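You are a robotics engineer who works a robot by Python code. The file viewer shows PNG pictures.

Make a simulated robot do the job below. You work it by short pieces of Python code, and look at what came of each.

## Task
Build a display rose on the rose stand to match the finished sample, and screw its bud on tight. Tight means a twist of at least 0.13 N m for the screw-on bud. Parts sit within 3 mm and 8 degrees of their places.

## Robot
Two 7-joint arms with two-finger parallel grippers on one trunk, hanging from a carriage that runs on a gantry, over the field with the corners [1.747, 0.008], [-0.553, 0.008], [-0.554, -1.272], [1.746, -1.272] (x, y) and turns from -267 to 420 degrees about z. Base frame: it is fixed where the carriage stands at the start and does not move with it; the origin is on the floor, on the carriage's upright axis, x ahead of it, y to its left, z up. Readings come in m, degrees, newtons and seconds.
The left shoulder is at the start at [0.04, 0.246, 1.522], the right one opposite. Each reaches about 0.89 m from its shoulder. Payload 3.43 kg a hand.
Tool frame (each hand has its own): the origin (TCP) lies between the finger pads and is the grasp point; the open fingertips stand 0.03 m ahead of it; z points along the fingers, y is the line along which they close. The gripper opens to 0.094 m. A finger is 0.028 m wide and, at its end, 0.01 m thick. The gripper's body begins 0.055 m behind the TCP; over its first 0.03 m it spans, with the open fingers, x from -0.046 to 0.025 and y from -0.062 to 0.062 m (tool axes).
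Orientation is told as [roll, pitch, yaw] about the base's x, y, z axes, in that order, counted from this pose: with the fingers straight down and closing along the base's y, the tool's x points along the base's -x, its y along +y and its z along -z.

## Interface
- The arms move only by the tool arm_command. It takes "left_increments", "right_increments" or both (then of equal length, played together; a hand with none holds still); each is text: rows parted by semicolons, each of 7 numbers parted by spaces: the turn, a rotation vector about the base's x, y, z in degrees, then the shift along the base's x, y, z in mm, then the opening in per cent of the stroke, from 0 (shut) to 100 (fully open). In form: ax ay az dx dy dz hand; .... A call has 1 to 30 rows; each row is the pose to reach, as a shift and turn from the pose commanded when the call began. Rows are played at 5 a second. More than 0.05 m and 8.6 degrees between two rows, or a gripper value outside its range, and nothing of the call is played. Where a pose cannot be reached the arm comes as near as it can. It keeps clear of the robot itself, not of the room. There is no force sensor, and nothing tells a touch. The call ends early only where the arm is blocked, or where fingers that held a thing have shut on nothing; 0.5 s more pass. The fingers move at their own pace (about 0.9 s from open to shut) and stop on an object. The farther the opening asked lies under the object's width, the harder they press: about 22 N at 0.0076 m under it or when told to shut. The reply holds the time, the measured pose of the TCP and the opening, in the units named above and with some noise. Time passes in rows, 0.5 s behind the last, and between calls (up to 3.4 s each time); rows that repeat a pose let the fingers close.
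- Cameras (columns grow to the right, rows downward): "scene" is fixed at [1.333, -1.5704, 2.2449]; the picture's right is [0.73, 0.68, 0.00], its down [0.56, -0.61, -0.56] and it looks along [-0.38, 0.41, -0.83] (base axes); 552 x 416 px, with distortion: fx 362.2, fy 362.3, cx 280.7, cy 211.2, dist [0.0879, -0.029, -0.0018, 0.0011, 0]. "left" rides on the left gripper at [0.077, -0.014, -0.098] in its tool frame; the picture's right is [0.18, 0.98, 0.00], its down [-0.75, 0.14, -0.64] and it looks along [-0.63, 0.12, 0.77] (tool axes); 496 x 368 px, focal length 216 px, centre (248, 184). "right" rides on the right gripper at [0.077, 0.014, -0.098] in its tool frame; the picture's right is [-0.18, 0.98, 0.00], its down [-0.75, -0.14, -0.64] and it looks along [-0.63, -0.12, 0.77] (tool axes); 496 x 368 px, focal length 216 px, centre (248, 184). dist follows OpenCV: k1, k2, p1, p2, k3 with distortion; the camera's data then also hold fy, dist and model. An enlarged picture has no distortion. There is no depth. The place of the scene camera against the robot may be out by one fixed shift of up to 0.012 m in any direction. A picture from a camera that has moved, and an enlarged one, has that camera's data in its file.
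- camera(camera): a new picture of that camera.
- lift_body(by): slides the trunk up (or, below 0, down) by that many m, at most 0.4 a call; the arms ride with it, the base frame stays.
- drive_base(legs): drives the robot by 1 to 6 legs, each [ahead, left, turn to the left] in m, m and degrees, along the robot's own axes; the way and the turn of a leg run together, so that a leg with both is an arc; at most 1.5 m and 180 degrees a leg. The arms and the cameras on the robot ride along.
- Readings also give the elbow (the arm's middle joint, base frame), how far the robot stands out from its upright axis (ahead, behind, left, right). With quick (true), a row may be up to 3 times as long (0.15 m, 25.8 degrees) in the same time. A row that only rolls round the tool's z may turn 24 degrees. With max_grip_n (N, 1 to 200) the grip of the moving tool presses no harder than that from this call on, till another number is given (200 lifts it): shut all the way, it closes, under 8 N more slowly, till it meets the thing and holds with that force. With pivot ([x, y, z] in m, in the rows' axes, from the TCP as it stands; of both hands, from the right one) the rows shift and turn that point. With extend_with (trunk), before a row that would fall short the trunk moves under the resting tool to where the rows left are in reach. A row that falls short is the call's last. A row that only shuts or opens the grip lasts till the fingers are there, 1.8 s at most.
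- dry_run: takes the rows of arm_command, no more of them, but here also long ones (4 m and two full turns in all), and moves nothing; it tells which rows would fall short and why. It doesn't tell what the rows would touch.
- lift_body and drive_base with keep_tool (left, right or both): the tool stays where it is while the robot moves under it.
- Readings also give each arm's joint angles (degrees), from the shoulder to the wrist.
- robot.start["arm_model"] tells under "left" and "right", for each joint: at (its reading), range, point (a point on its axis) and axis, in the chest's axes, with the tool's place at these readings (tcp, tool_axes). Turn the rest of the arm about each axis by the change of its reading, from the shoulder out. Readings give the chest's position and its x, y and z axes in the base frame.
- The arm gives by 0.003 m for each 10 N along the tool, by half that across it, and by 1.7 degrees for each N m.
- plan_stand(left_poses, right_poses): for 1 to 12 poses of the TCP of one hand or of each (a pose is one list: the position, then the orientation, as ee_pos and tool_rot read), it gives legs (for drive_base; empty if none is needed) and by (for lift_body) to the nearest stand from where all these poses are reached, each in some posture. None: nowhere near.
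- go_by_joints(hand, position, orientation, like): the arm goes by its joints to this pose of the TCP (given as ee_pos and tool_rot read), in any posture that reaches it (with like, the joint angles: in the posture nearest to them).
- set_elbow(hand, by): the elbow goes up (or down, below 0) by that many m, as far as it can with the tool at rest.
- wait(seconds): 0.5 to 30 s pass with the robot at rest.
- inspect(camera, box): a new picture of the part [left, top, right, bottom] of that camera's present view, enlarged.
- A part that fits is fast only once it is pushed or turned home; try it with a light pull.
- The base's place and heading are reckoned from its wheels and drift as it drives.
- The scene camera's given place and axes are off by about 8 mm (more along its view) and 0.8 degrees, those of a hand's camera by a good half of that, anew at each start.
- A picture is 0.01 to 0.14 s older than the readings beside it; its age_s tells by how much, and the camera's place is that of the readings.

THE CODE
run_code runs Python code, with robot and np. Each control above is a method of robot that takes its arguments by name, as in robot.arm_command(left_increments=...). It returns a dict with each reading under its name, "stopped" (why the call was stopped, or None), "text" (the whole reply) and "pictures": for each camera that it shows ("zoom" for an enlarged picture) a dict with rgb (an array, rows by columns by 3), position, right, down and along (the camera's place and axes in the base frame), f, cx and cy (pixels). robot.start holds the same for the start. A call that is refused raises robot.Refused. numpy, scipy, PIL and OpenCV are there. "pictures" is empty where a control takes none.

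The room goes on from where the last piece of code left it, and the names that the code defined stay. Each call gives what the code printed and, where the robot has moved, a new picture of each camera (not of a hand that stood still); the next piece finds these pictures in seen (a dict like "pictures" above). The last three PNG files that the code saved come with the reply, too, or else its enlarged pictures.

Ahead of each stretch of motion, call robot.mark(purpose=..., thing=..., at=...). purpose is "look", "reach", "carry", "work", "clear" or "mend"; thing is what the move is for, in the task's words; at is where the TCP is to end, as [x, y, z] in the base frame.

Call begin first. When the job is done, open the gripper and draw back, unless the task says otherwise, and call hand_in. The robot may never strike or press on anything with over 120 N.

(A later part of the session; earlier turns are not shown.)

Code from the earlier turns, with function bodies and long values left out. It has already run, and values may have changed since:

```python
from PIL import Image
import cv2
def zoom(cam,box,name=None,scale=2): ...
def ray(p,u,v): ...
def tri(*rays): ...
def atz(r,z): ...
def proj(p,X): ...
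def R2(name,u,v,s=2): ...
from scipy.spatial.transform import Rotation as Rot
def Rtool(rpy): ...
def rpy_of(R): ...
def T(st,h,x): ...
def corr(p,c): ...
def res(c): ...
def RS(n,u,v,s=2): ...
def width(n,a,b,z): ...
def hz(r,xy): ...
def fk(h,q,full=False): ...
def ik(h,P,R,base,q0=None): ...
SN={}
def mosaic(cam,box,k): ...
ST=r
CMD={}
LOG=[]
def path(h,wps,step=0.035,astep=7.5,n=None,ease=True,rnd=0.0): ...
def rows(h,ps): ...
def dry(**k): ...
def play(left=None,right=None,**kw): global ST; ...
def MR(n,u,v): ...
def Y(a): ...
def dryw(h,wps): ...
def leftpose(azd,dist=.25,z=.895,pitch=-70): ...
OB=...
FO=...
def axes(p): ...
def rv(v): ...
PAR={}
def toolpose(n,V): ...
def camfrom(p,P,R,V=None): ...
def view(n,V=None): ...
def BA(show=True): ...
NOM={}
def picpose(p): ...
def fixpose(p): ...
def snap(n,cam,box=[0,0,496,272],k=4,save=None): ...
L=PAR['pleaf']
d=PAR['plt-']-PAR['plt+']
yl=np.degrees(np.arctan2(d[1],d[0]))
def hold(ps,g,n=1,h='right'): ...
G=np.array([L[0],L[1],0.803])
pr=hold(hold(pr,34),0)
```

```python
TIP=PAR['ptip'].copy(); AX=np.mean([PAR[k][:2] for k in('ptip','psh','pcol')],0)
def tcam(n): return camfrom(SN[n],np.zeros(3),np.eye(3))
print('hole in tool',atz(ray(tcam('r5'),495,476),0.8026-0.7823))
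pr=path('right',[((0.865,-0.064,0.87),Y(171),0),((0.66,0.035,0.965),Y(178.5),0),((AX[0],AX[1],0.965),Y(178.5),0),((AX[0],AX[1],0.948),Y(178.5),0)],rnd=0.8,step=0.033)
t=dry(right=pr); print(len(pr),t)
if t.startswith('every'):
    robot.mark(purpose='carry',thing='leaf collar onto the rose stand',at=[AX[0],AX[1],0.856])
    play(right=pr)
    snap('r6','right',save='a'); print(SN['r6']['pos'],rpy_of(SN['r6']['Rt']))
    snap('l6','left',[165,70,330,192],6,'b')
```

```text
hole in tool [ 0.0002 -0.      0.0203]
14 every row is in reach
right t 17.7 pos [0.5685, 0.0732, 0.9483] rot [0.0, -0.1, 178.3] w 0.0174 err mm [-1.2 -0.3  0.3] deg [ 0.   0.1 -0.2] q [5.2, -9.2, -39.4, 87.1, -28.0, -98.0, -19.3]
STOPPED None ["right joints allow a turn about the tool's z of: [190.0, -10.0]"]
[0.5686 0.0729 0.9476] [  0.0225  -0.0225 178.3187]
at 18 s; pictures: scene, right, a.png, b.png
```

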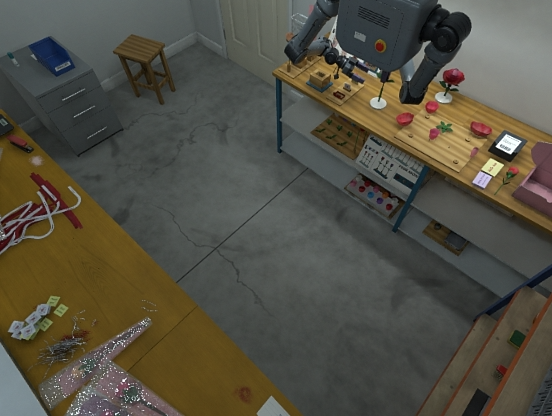

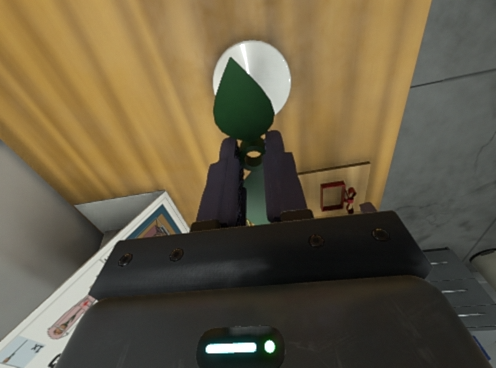

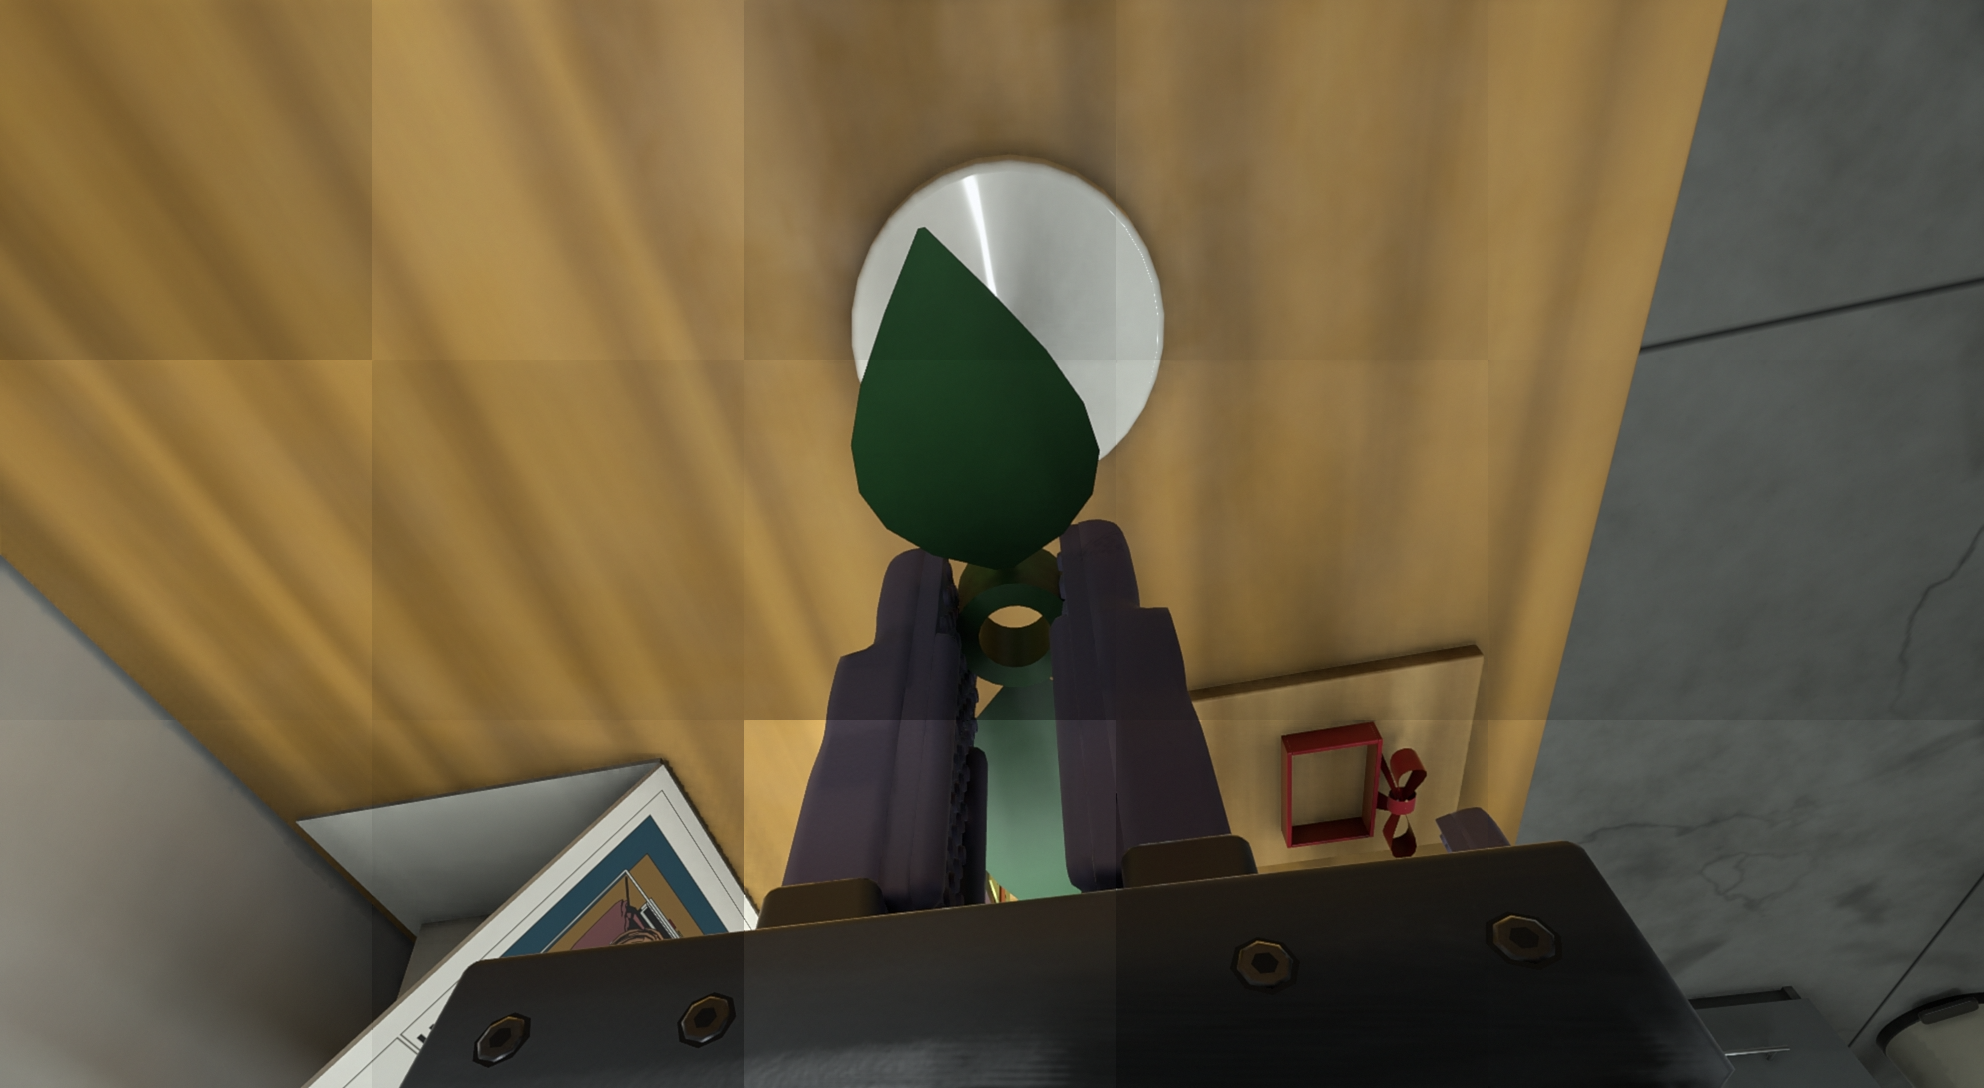

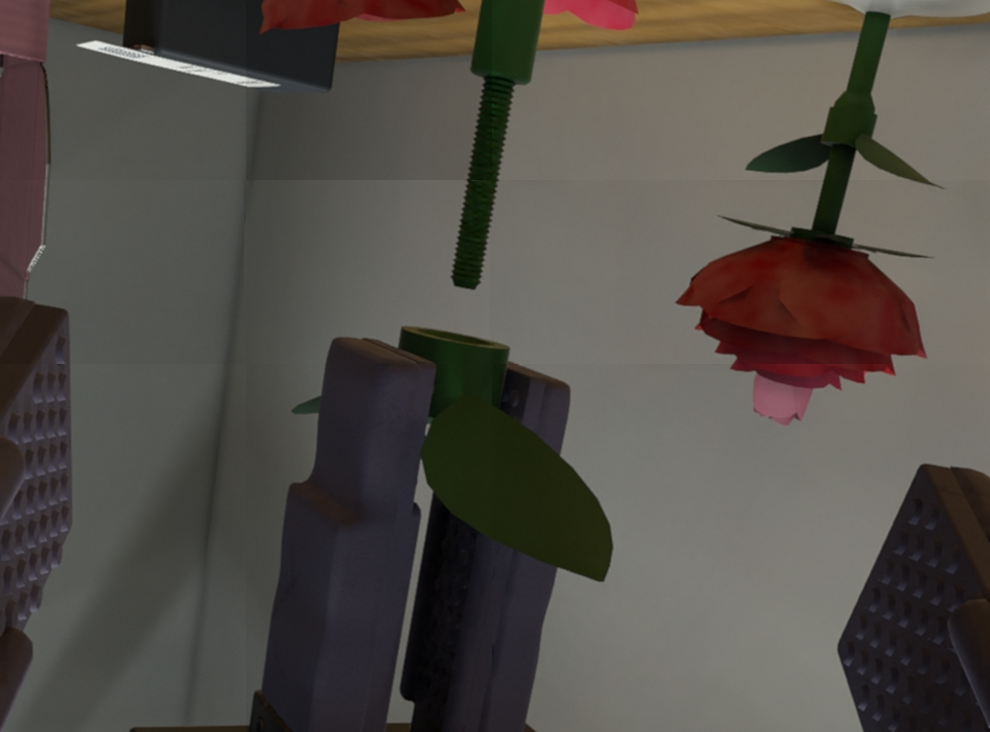

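```python
def rect(p,O,ex,ey,xr,yr,s=10,grid=5,gain=1.0,lab=True):
    xs=np.arange(xr[0]*s,xr[1]*s)/s; ys=-np.arange(-yr[1]*s,-yr[0]*s)/s
    X=np.array(O)+(xs[None,:,None]*np.array(ex)+ys[:,None,None]*np.array(ey))/1000
    uv=(proj(p,X)-.5).astype(np.float32)
    im=cv2.remap(p['rgb'],uv[...,0],uv[...,1],cv2.INTER_CUBIC)
    if gain!=1: im=(255*(im/255.)**(1/gain)).astype(np.uint8)
    if grid:
        ov=im.copy()
        for x in range(int(np.ceil(xr[0]/grid))*grid,int(xr[1]),grid):
            u=int((x-xr[0])*s); cv2.line(ov,(u,0),(u,im.shape[0]),(255,255,0) if x==0 else (255,255,255),1)
        for y in range(int(np.ceil(yr[0]/grid))*grid,int(yr[1]),grid):
            v=int((yr[1]-y)*s); cv2.line(ov,(0,v),(im.shape[1],v),(255,255,0) if y==0 else (255,255,255),1)
        im=cv2.addWeighted(im,.7,ov,.3,0)
        for x in range(int(np.ceil(xr[0]/10))*10,int(xr[1]),10): cv2.putText(im,str(x),(int((x-xr[0])*s)+2,12),0,.45,(0,255,255),1)
        for y in range(int(np.ceil(yr[0]/10))*10,int(yr[1]),10): cv2.putText(im,str(y),(2,int((yr[1]-y)*s)-2),0,.45,(0,255,255),1)
    return im
def side(n,xr=(-40,40),yr=(860,950),s=10,c=None,**k):
    p=view(n); c=AX if c is None else np.array(c[:2]); d=c-p['position'][:2]; d/=np.linalg.norm(d)
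    return rect(p,[c[0],c[1],0],[d[1],-d[0],0],[0,0,1],xr,yr,s,**k)
def top(n,O,r=60,s=8,**k): return rect(view(n),O,[1,0,0],[0,1,0],(-r,r),(-r,r),s,**k)
def sv(im,n): Image.fromarray(im).save(n+'.png')
SN['l6']['as']='l4'
sv(side('l6',gain=1.6),'a'); sv(top('r6',[*AX,0.769],55),'b'); sv(side('l6',(-70,70),(770,960),5,c=(PAR['pslt-']+PAR['pslt+'])/2,gain=1.6),'c')
```

```text
at 18 s; pictures: a.png, b.png, c.png
```

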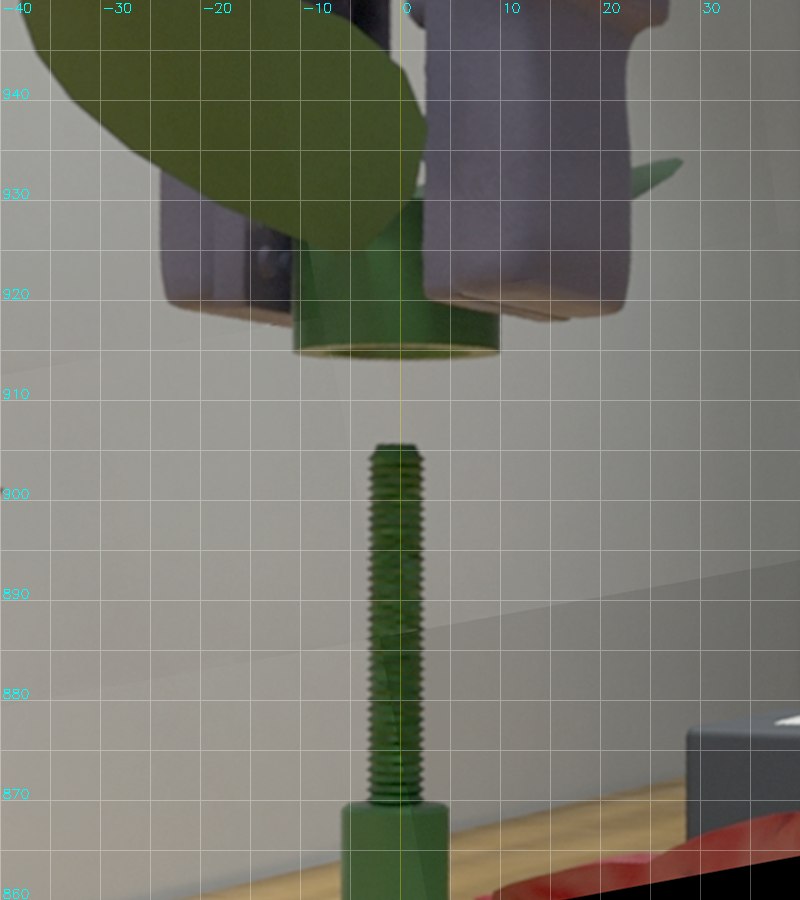

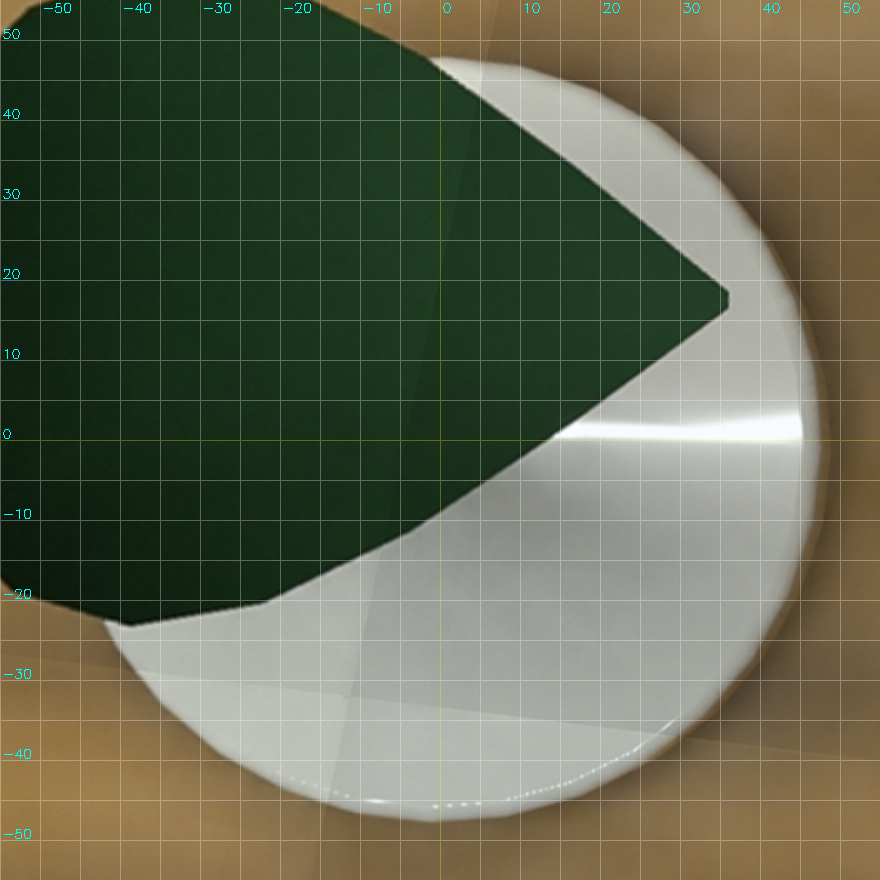

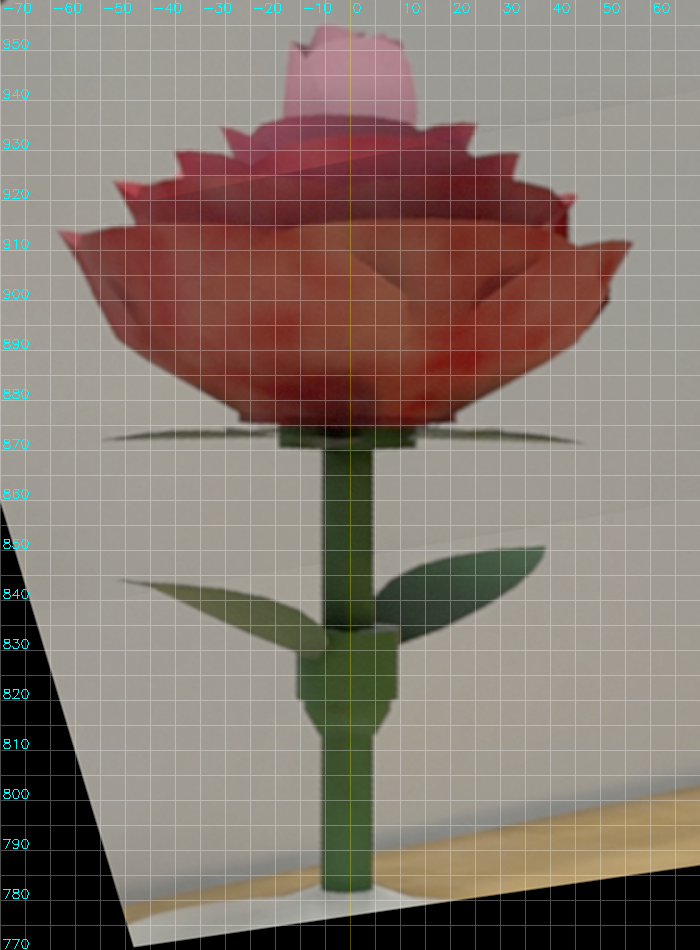

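```python
def rel(d,R=None,g=None,h='right'): return (CMD[h][0]+np.array(d)/1000,CMD[h][1] if R is None else R,CMD[h][2] if g is None else g)
play(right=path('right',[rel((0.8,0.5,-42))],step=0.015))
def lsnap(n,box=[165,40,330,162]):
    snap(n,'left',box,6); SN[n]['as']='l4'
snap('r7','right',[130,20,378,204]); print(SN['r7']['pos'],rpy_of(SN['r7']['Rt']))
lsnap('l7'); sv(side('l7',yr=(840,920),gain=1.6),'a'); sv(top('r7',[*AX,0.768],55),'b')
```

```text
right t 18.8 pos [0.5698, 0.075, 0.9049] rot [0.0, 0.0, 178.3] w 0.0174 err mm [-0.7  1.  -1.1] deg [ 0.   0.  -0.2] q [7.5, -7.1, -42.0, 80.1, -26.9, -90.4, -17.9]
STOPPED None ["right joints allow a turn about the tool's z of: [110.0, -280.0]"]
[0.5705 0.0752 0.9048] [ -0.0165  -0.0031 178.2696]
at 19 s; pictures: scene, right, a.png, b.png
```

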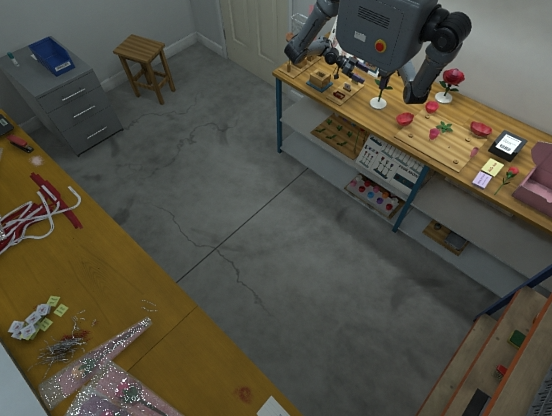

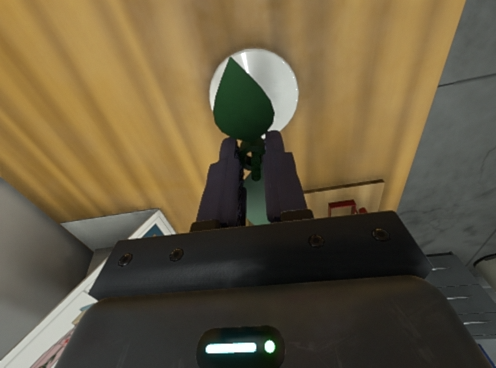

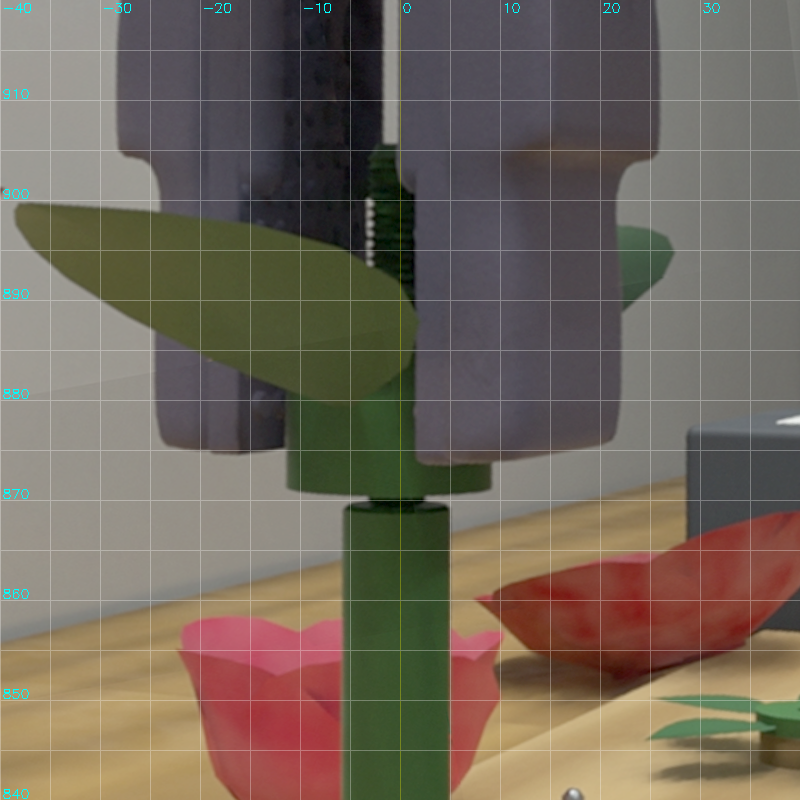

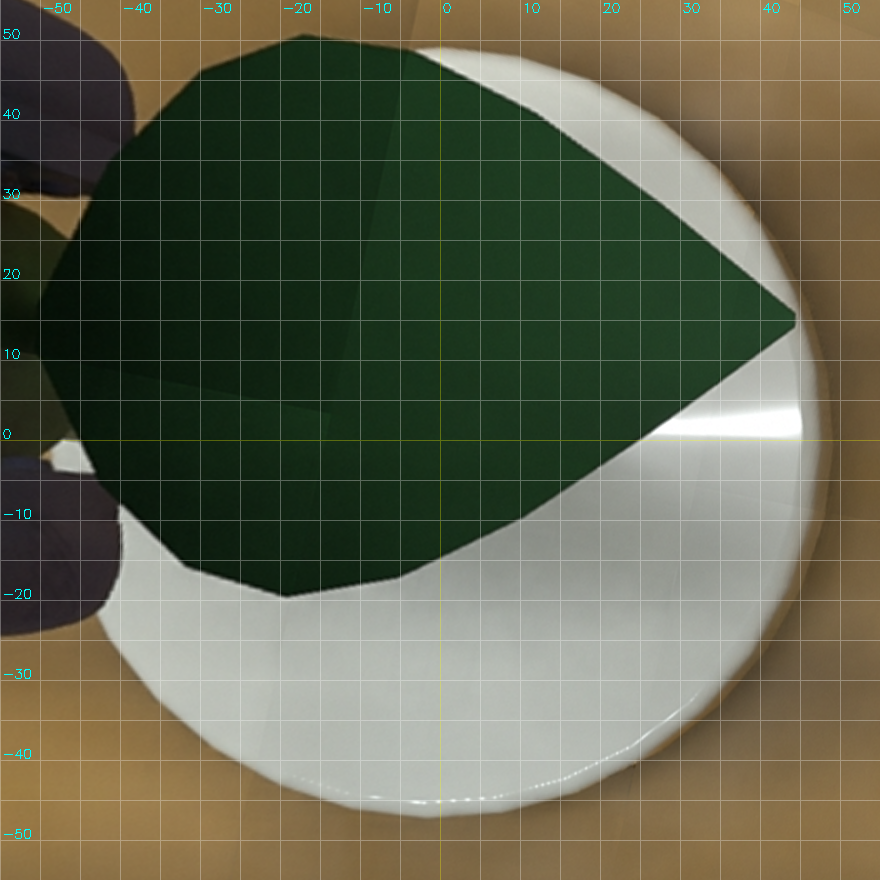

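```python
snap('r7z','right',[215,135,297,196],6); SN['r7z']['as']='r7'
def big(n,s=2,gain=1.8,box=None):
    im=SN[n]['rgb']
    if box: im=im[box[1]:box[3],box[0]:box[2]]
    return cv2.resize((255*(im/255.)**(1/gain)).astype(np.uint8),None,fx=s,fy=s,interpolation=cv2.INTER_CUBIC)
zc=SN['r7']['pos'][2]-0.0195
sv(np.hstack([top('r7z',[*AX,zc],14,20,gain=2.2),top('r7z',[*AX,zc+0.0197],14,20,gain=2.2)]),'a'); sv(big('r7z',2,2.2),'b')
```

```text
at 19 s; pictures: a.png, b.png
```

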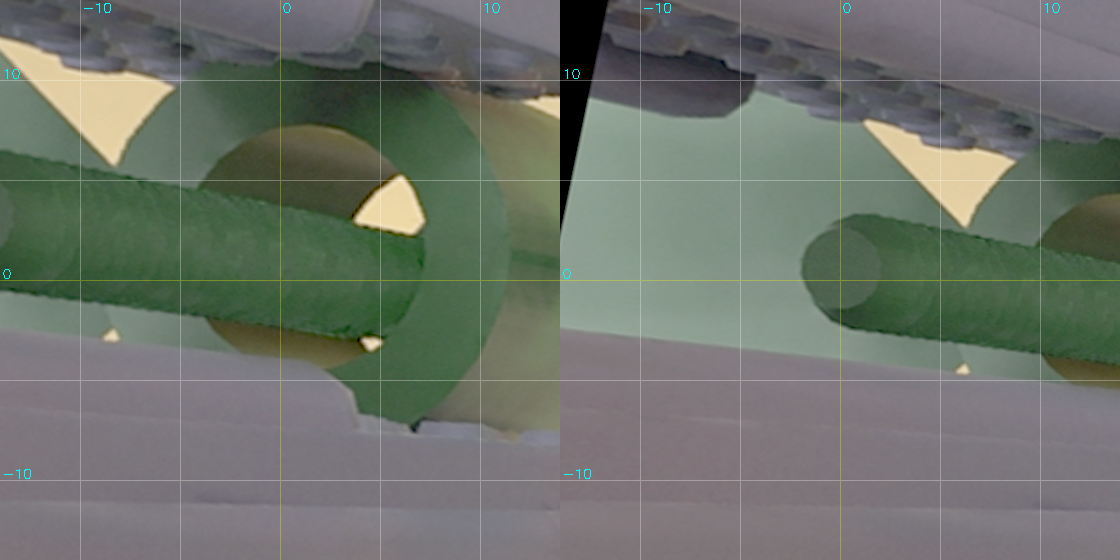

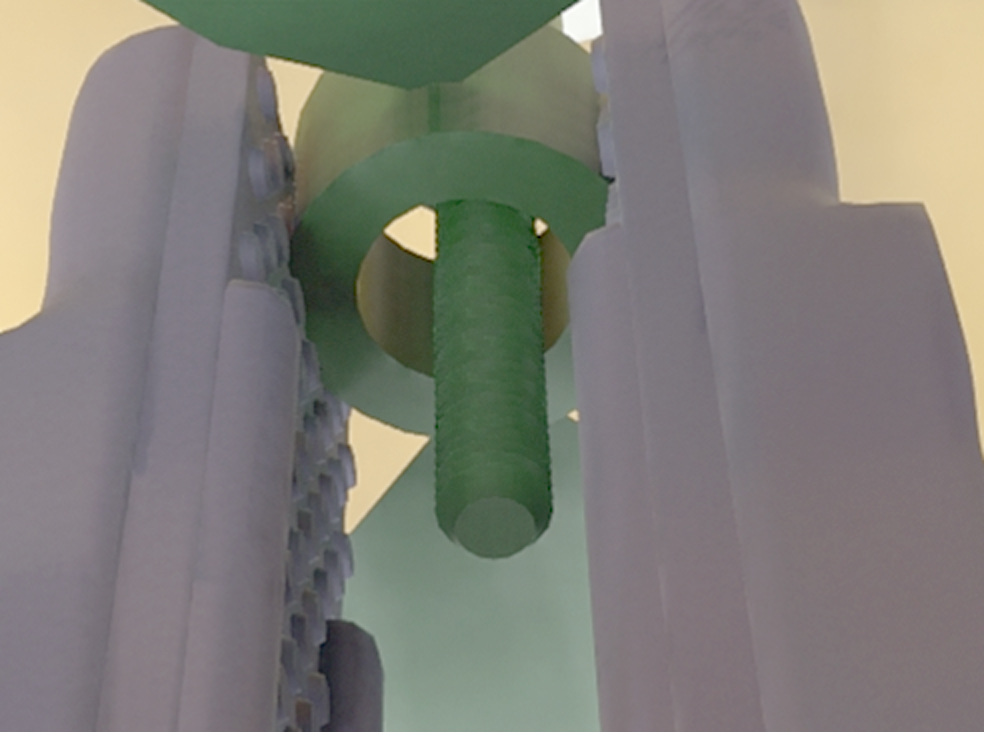

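```python
play(right=[rel((-1.1,-1.1,z)) for z in (-0.3,-1.5,-4,-10,-21,-33,-43,-48.5,-51)])
snap('r8','right',[130,40,378,224],save='b'); print(SN['r8']['pos'],rpy_of(SN['r8']['Rt']))
lsnap('l8',[165,0,330,122]); sv(side('l8',yr=(800,915),s=8,gain=1.6),'a')
```

```text
right t 21.1 pos [0.5685, 0.0725, 0.8549] rot [0.0, 0.0, 178.3] w 0.0174 err mm [-0.9 -0.4 -0.1] deg [ 0.   0.  -0.2] q [10.5, -6.0, -46.5, 70.6, -24.1, -81.4, -16.7]
STOPPED None ["right joints allow a turn about the tool's z of: [60.0, -270.0]"]
[0.5689 0.0728 0.8551] [  0.0531   0.0294 178.2726]
at 21 s; pictures: scene, right, b.png, a.png
```

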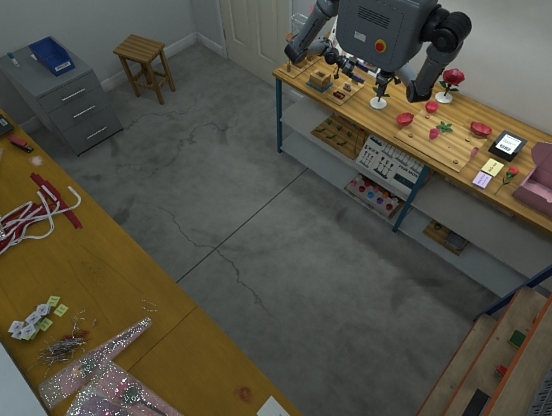

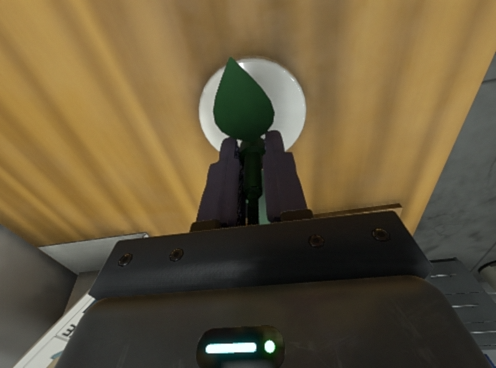

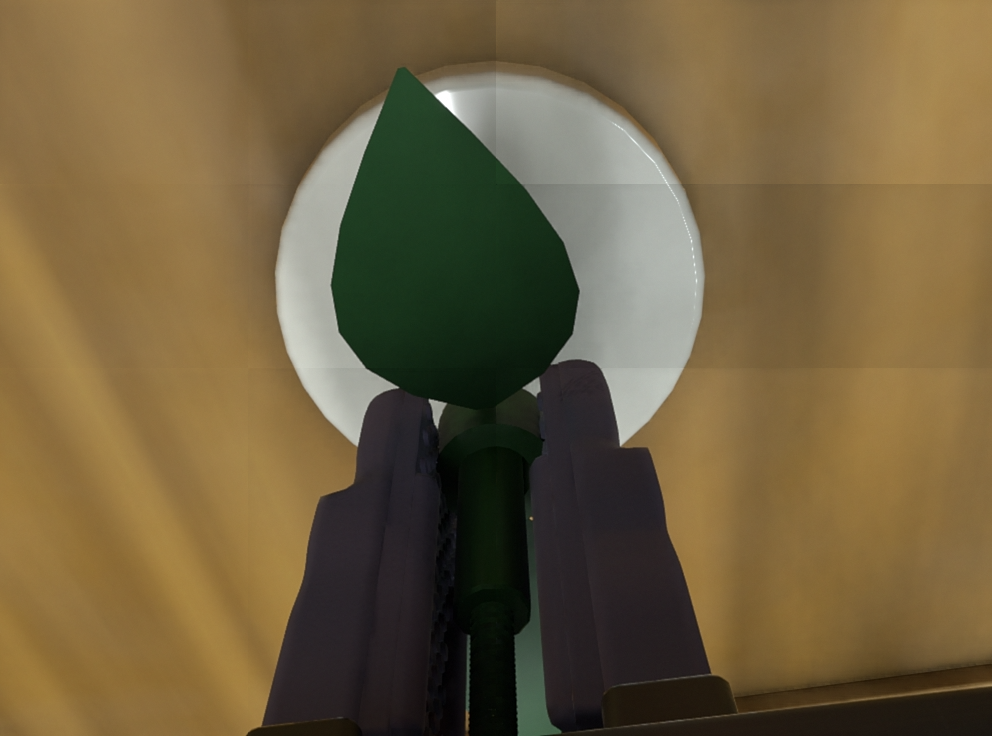

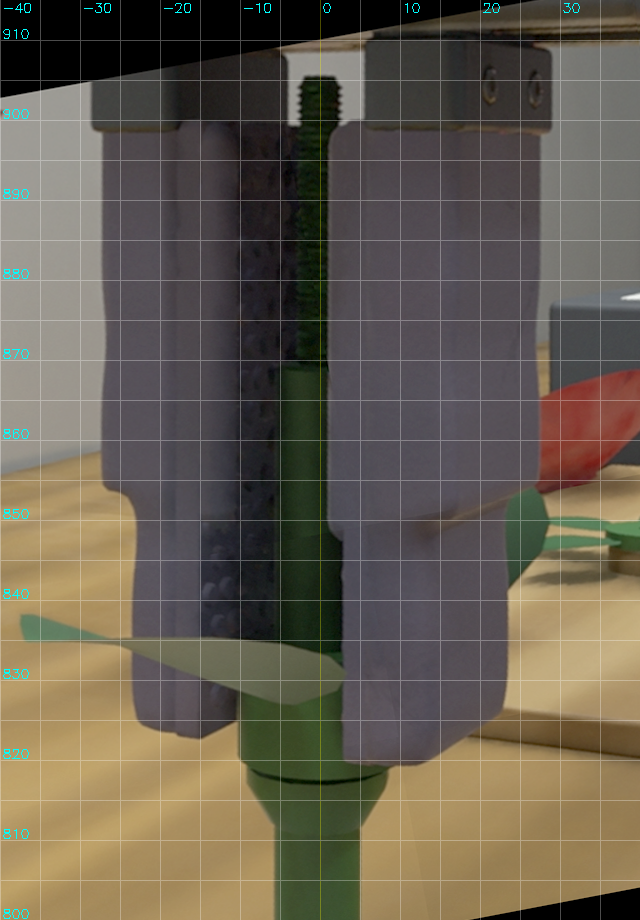

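```python
CX=np.mean([PAR['ps%d'%i] for i in range(1,6)],0); print(CX,[round(np.degrees(np.arctan2(*(PAR['ps%d'%i]-CX)[1::-1]))%72,1) for i in range(1,6)])
a=np.radians(36)
sv(rect(view('r3'),[CX[0],CX[1],.7795],[np.cos(a),np.sin(a),0],[-np.sin(a),np.cos(a),0],(-60,60),(-60,60),8),'a')
sv(np.hstack([top('r4',[*PAR['ppinA'][:2],.775],20,12),side('l4',(-20,20),(755,795),12,c=PAR['ppinA'])]),'b')
```

```text
[0.9573 0.1377 0.7779] [np.float64(0.1), np.float64(0.0), np.float64(0.4), np.float64(0.3), np.float64(71.7)]
at 21 s; pictures: a.png, b.png
```

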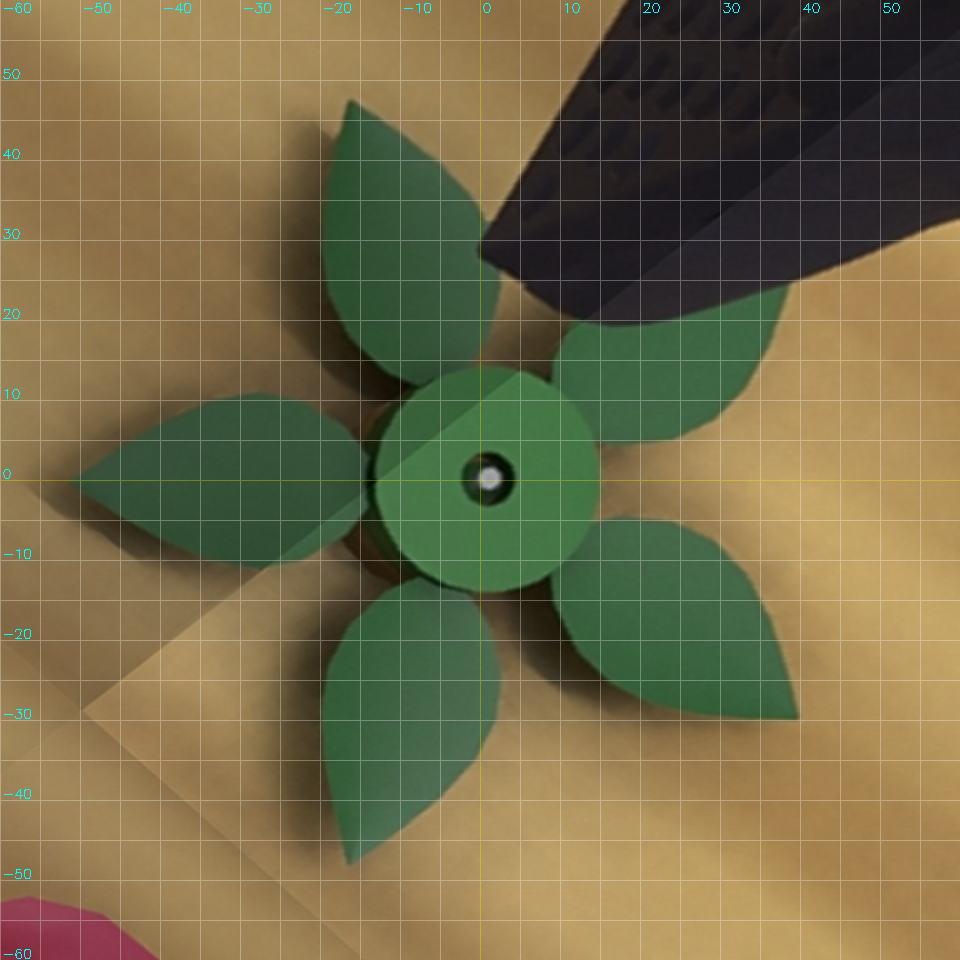

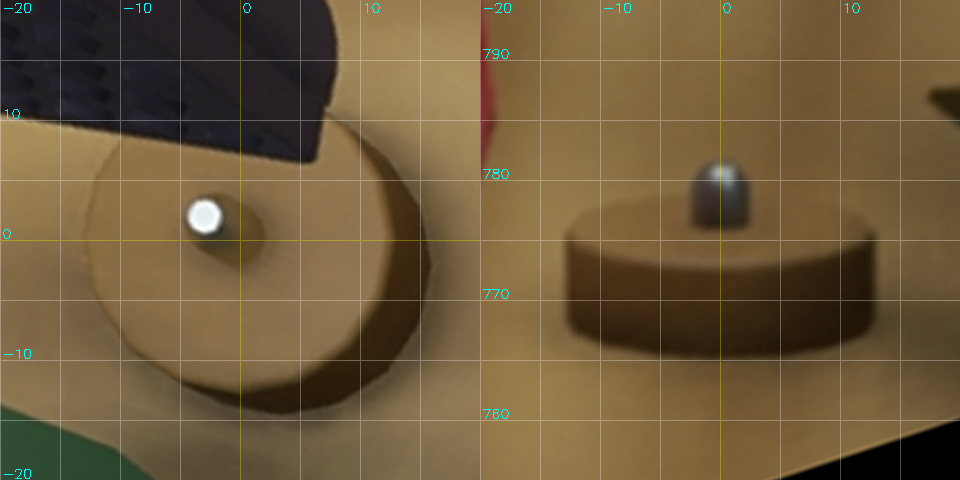

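```python
robot.mark(purpose='clear',thing='leaf collar',at=[AX[0],AX[1],0.955])
play(right=[rel((0,0,-1)),rel((0,0,-1),g=42)])
u36=np.array([np.cos(a),np.sin(a),0]); GC=np.array([CX[0],CX[1],0.803])-0.0085*u36
pr=path('right',[rel((0,0,112),g=50),((0.66,0.09,0.965),Y(170),70),(GC+[0,0,.06],Y(126),100)],rnd=0.7,step=0.04)
t=dry(right=pr); print(len(pr),t)
if t.startswith('every') and ST['right_width']>0.03:
    robot.mark(purpose='reach',thing='calyx',at=list(GC))
    play(right=pr)
    snap('r9','right',save='a'); print(SN['r9']['pos'],rpy_of(SN['r9']['Rt']))
    lsnap('l9',[165,0,330,122]); sv(side('l9',yr=(800,915),s=8,gain=1.6),'b')
```

```text
right t 21.9 pos [0.5705, 0.073, 0.8538] rot [0.0, 0.0, 178.3] w 0.0395 err mm [ 1.1  0.1 -0.2] deg [ 0.   0.  -0.2] q [10.6, -6.0, -46.6, 70.3, -24.1, -81.2, -16.7]
STOPPED None ["right joints allow a turn about the tool's z of: [60.0, -270.0]"]
14 every row is in reach
right t 25.1 pos [0.9504, 0.1333, 0.8633] rot [0.1, -0.2, 126.1] w 0.0926 err mm [0.  0.6 0.3] deg [0.1 0.2 0.1] q [-4.7, 0.2, 11.1, 90.3, -17.0, -85.5, -29.3]
STOPPED None ["right joints allow a turn about the tool's z of: [180.0, -240.0]"]
[0.9501 0.1332 0.863 ] [  0.1125  -0.2107 126.1718]
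at 25 s; pictures: scene, right, a.png, b.png
```

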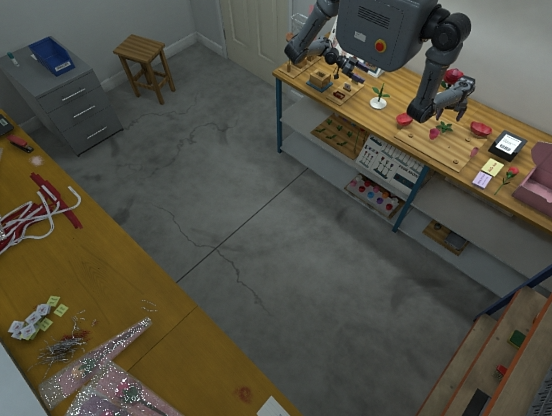

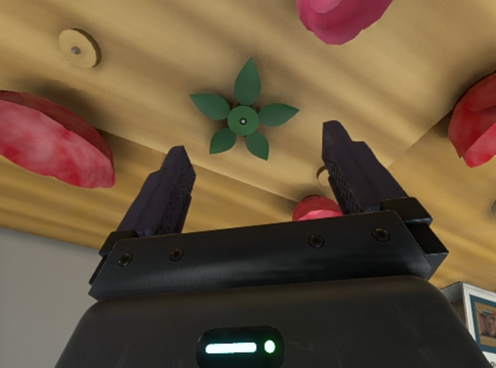

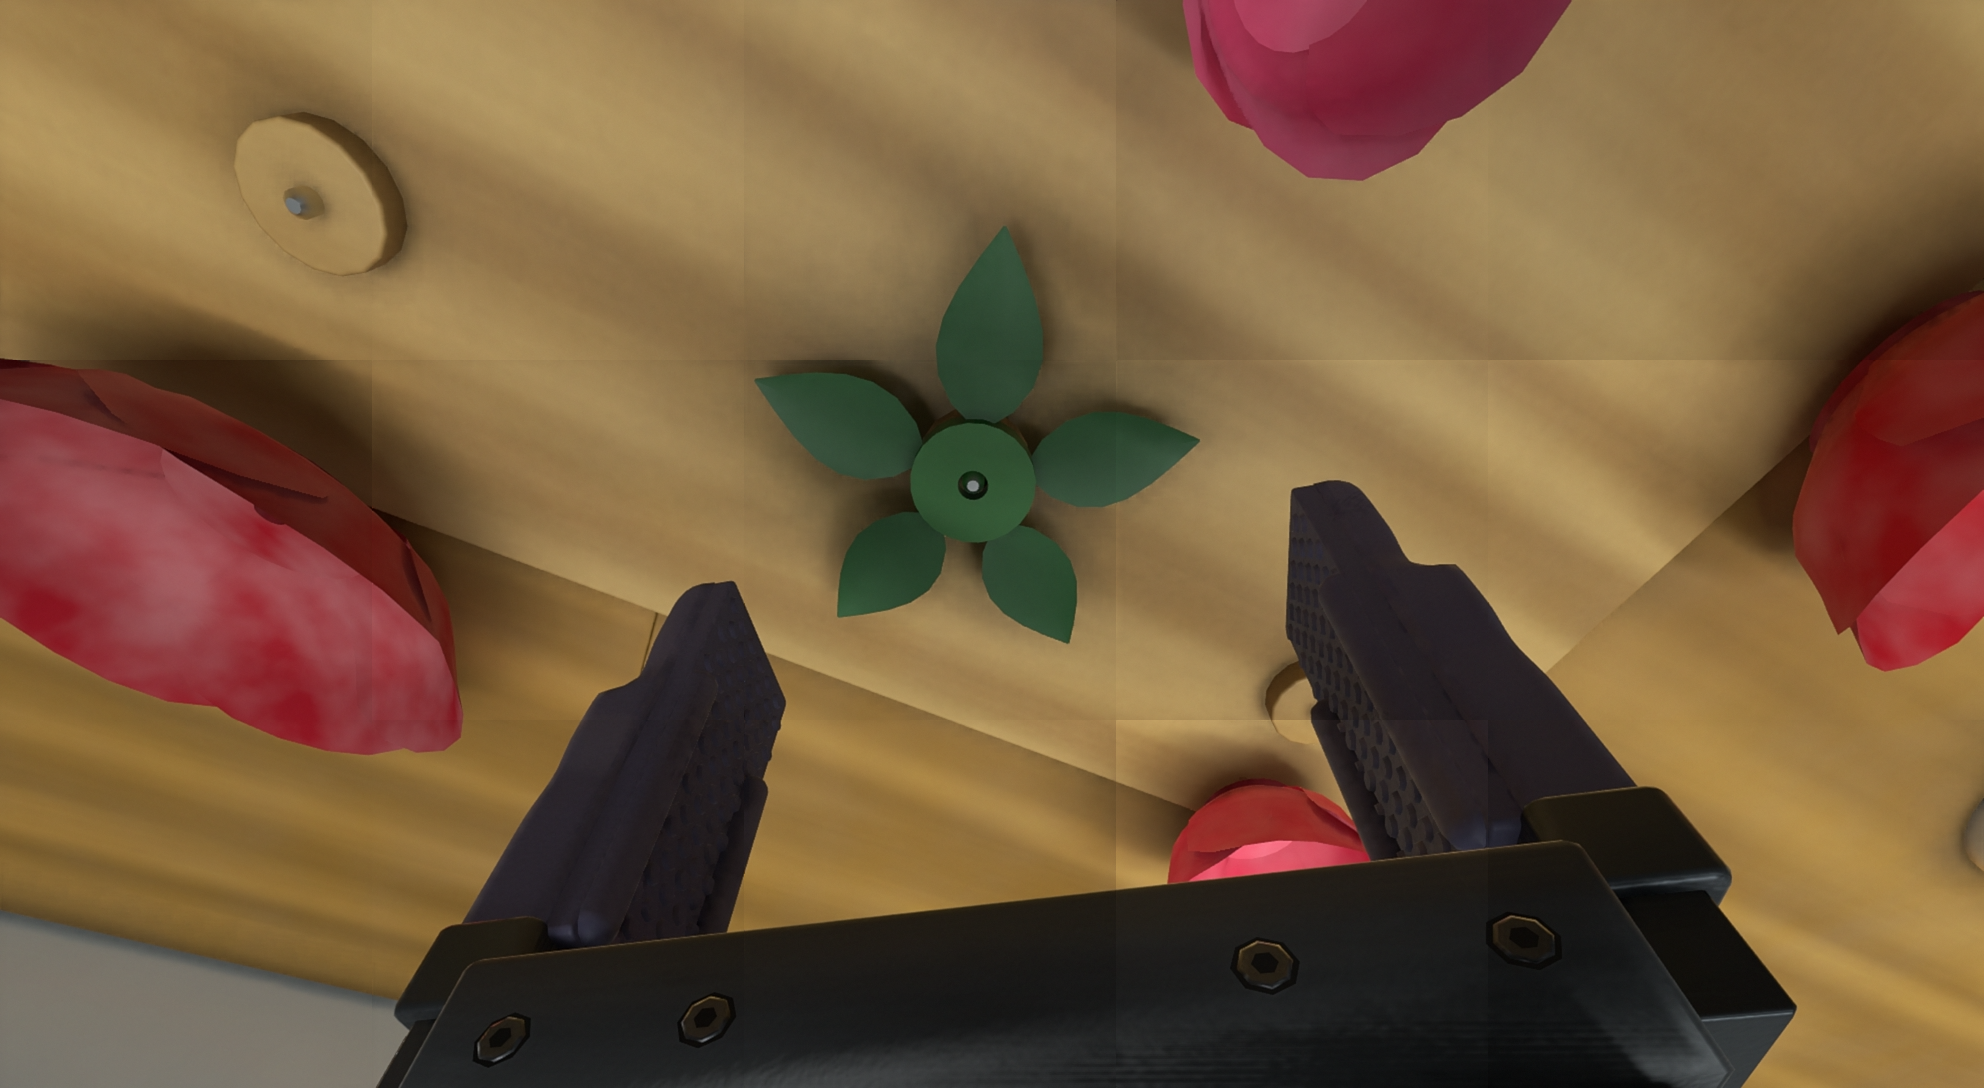

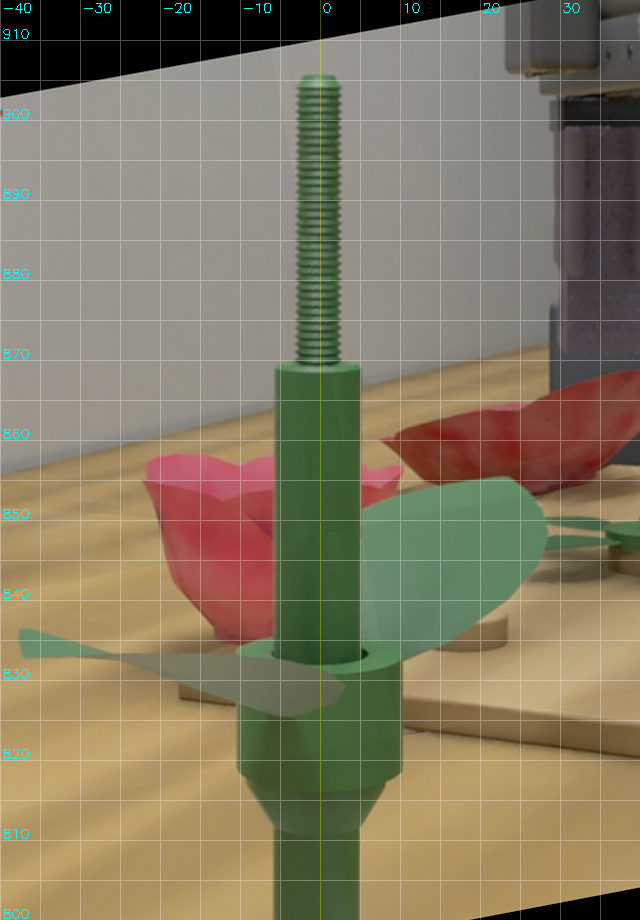

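```python
for k,uv in dict(pinD=(293,206),pinC=(973,486),s1=(1006,226),s2=(1199,440),s3=(1069,643),s4=(838,617),s5=(755,380)).items(): OB[k]['r9']=uv
OB['tip']['r7z']=(247,263.5)
FO+= [('r9',1,1,(1291,489)),('r9',-1,1,(1287,633)),('r9',1,-1,(735,581)),('r9',-1,-1,(786,703))]
BA(['right','left','fing','nr9','nr7','ppinC','ppinD','ppinA','ps1','ps2','ps3','ps4','ps5','ptip','pc2','psh'])
CX=np.mean([PAR['ps%d'%i] for i in range(1,6)],0); print(CX)
```

```text
[(('col', 'r0'), array([-2.2, -0.6])), (('slt-', 'l4'), array([2. , 1.2])), (('ssep', 'l4'), array([-2. , -1.1]))] rms 0.5156788025940364
left [ 0.8  2.  -5.3  2.   0.2 -2.3] +- [1.7 2.2 1.8 0.5 0.3 0.7]
right [12.6 -5.3 -0.9  3.8 -1.9 -3.3] +- [1.5 1.7 1.4 0.5 0.3 0.7]
fing [-0.3  0.8 -0.2] +- [0.2 0.2 0.6]
nr7 [ 0.  -0.  -0.  -0.2 -0.3  0.1] +- [1.4 1.4 1.4 0.5 0.4 0.5]
nr9 [-0.1  0.4 -0.5 -0.1 -0.1 -0.2] +- [1.4 1.4 1.3 0.4 0.4 0.5]
ppinA [852.  -26.8 780.7] +- [0.5 0.5 0.8]
ppinC [957.4 137.5 781.9] +- [0.4 0.7 1.1]
ppinD [1092.5  142.9  780.8] +- [0.7 0.7 1.2]
pc2 [787.7 212.8 767. ] +- [0.4 0.5 0.8]
ps1 [972.9  89.7 778.3] +- [0.4 0.5 0.9]
ps2 [916.6 108.1 778.1] +- [0.4 0.6 0.9]
ps3 [916.5 167.2 778.1] +- [0.4 0.7 1. ]
ps4 [972.9 186.3 777.6] +- [0.5 0.6 0.9]
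ps5 [1007.7  137.5  778.7] +- [0.5 0.7 1.3]
ptip [569.9  73.7 905.4] +- [0.5 0.4 0.6]
psh [570.   73.8 868.9] +- [0.6 0.4 0.6]
[0.9573 0.1377 0.7782]
at 25 s; pictures: none, as the robot has not moved
```

```python
pr=path('right',[(GC,Y(126),100)],step=0.02); pr=hold(pr,74)
play(right=pr,max_grip_n=6)
snap('r10','right',[125,60,373,244],save='a'); print(SN['r10']['pos'],rpy_of(SN['r10']['Rt']))
```

```text
right t 27.4 pos [0.9497, 0.1321, 0.8032] rot [0.1, 0.1, 125.6] w 0.0846 err mm [-0.7 -0.6  0.2] deg [-0.14  0.02 -0.4 ] q [-2.6, 3.3, 7.3, 77.8, -14.4, -75.2, -27.9]
STOPPED None ["right joints allow a turn about the tool's z of: [110.0, -280.0]"]
[0.9501 0.1319 0.8022] [  0.0716   0.0244 125.6764]
at 27 s; pictures: scene, right, a.png
```

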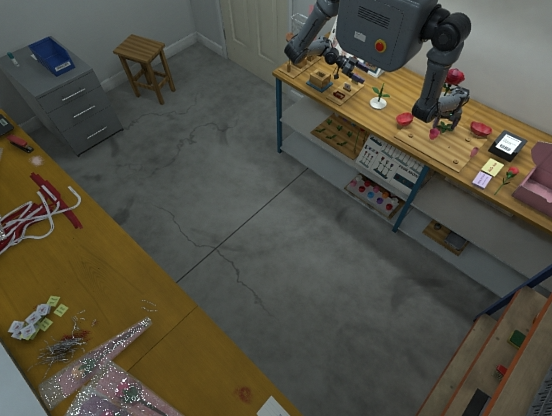

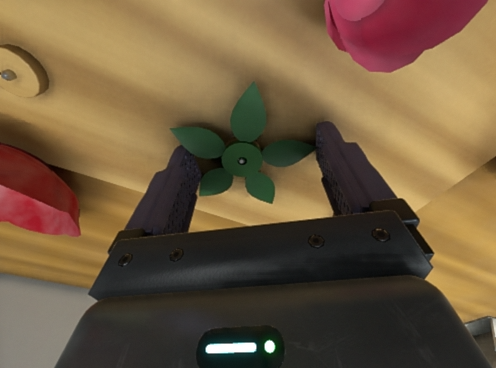

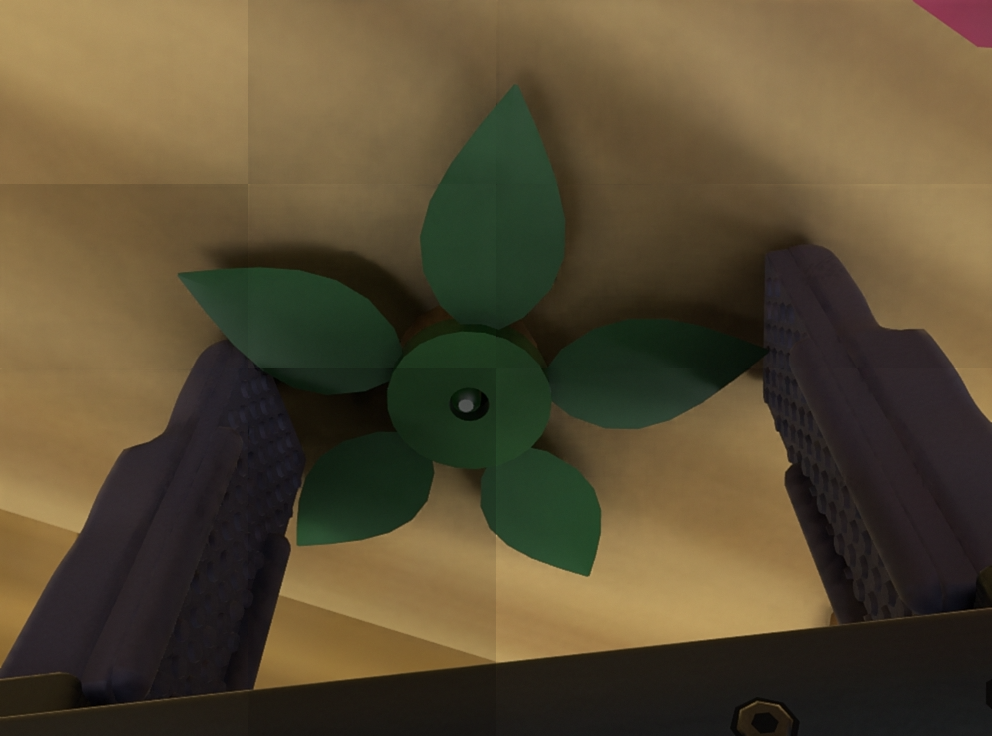

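```python
robot.mark(purpose='carry',thing='calyx onto the spindle',at=[AX[0]-.007,AX[1]-.005,0.897])
s_=0.4*u36
play(right=[rel(s_+[0,0,z],g=60) for z in (0.5,3,8,16,25)],max_grip_n=9)
snap('r11','right',[125,60,373,244],save='a'); print(SN['r11']['pos'],rpy_of(SN['r11']['Rt']))
```

```text
right t 28.8 pos [0.951, 0.1315, 0.8269] rot [0.1, 0.1, 125.6] w 0.0845 err mm [ 0.3 -1.4 -1.1] deg [-0.14  0.02 -0.4 ] q [-3.9, 2.2, 8.9, 83.4, -15.8, -79.6, -28.0]
STOPPED None ["right joints allow a turn about the tool's z of: [140.0, -280.0]"]
[0.9508 0.1323 0.8272] [  0.0889   0.0528 125.722 ]
at 29 s; pictures: scene, right, a.png
```

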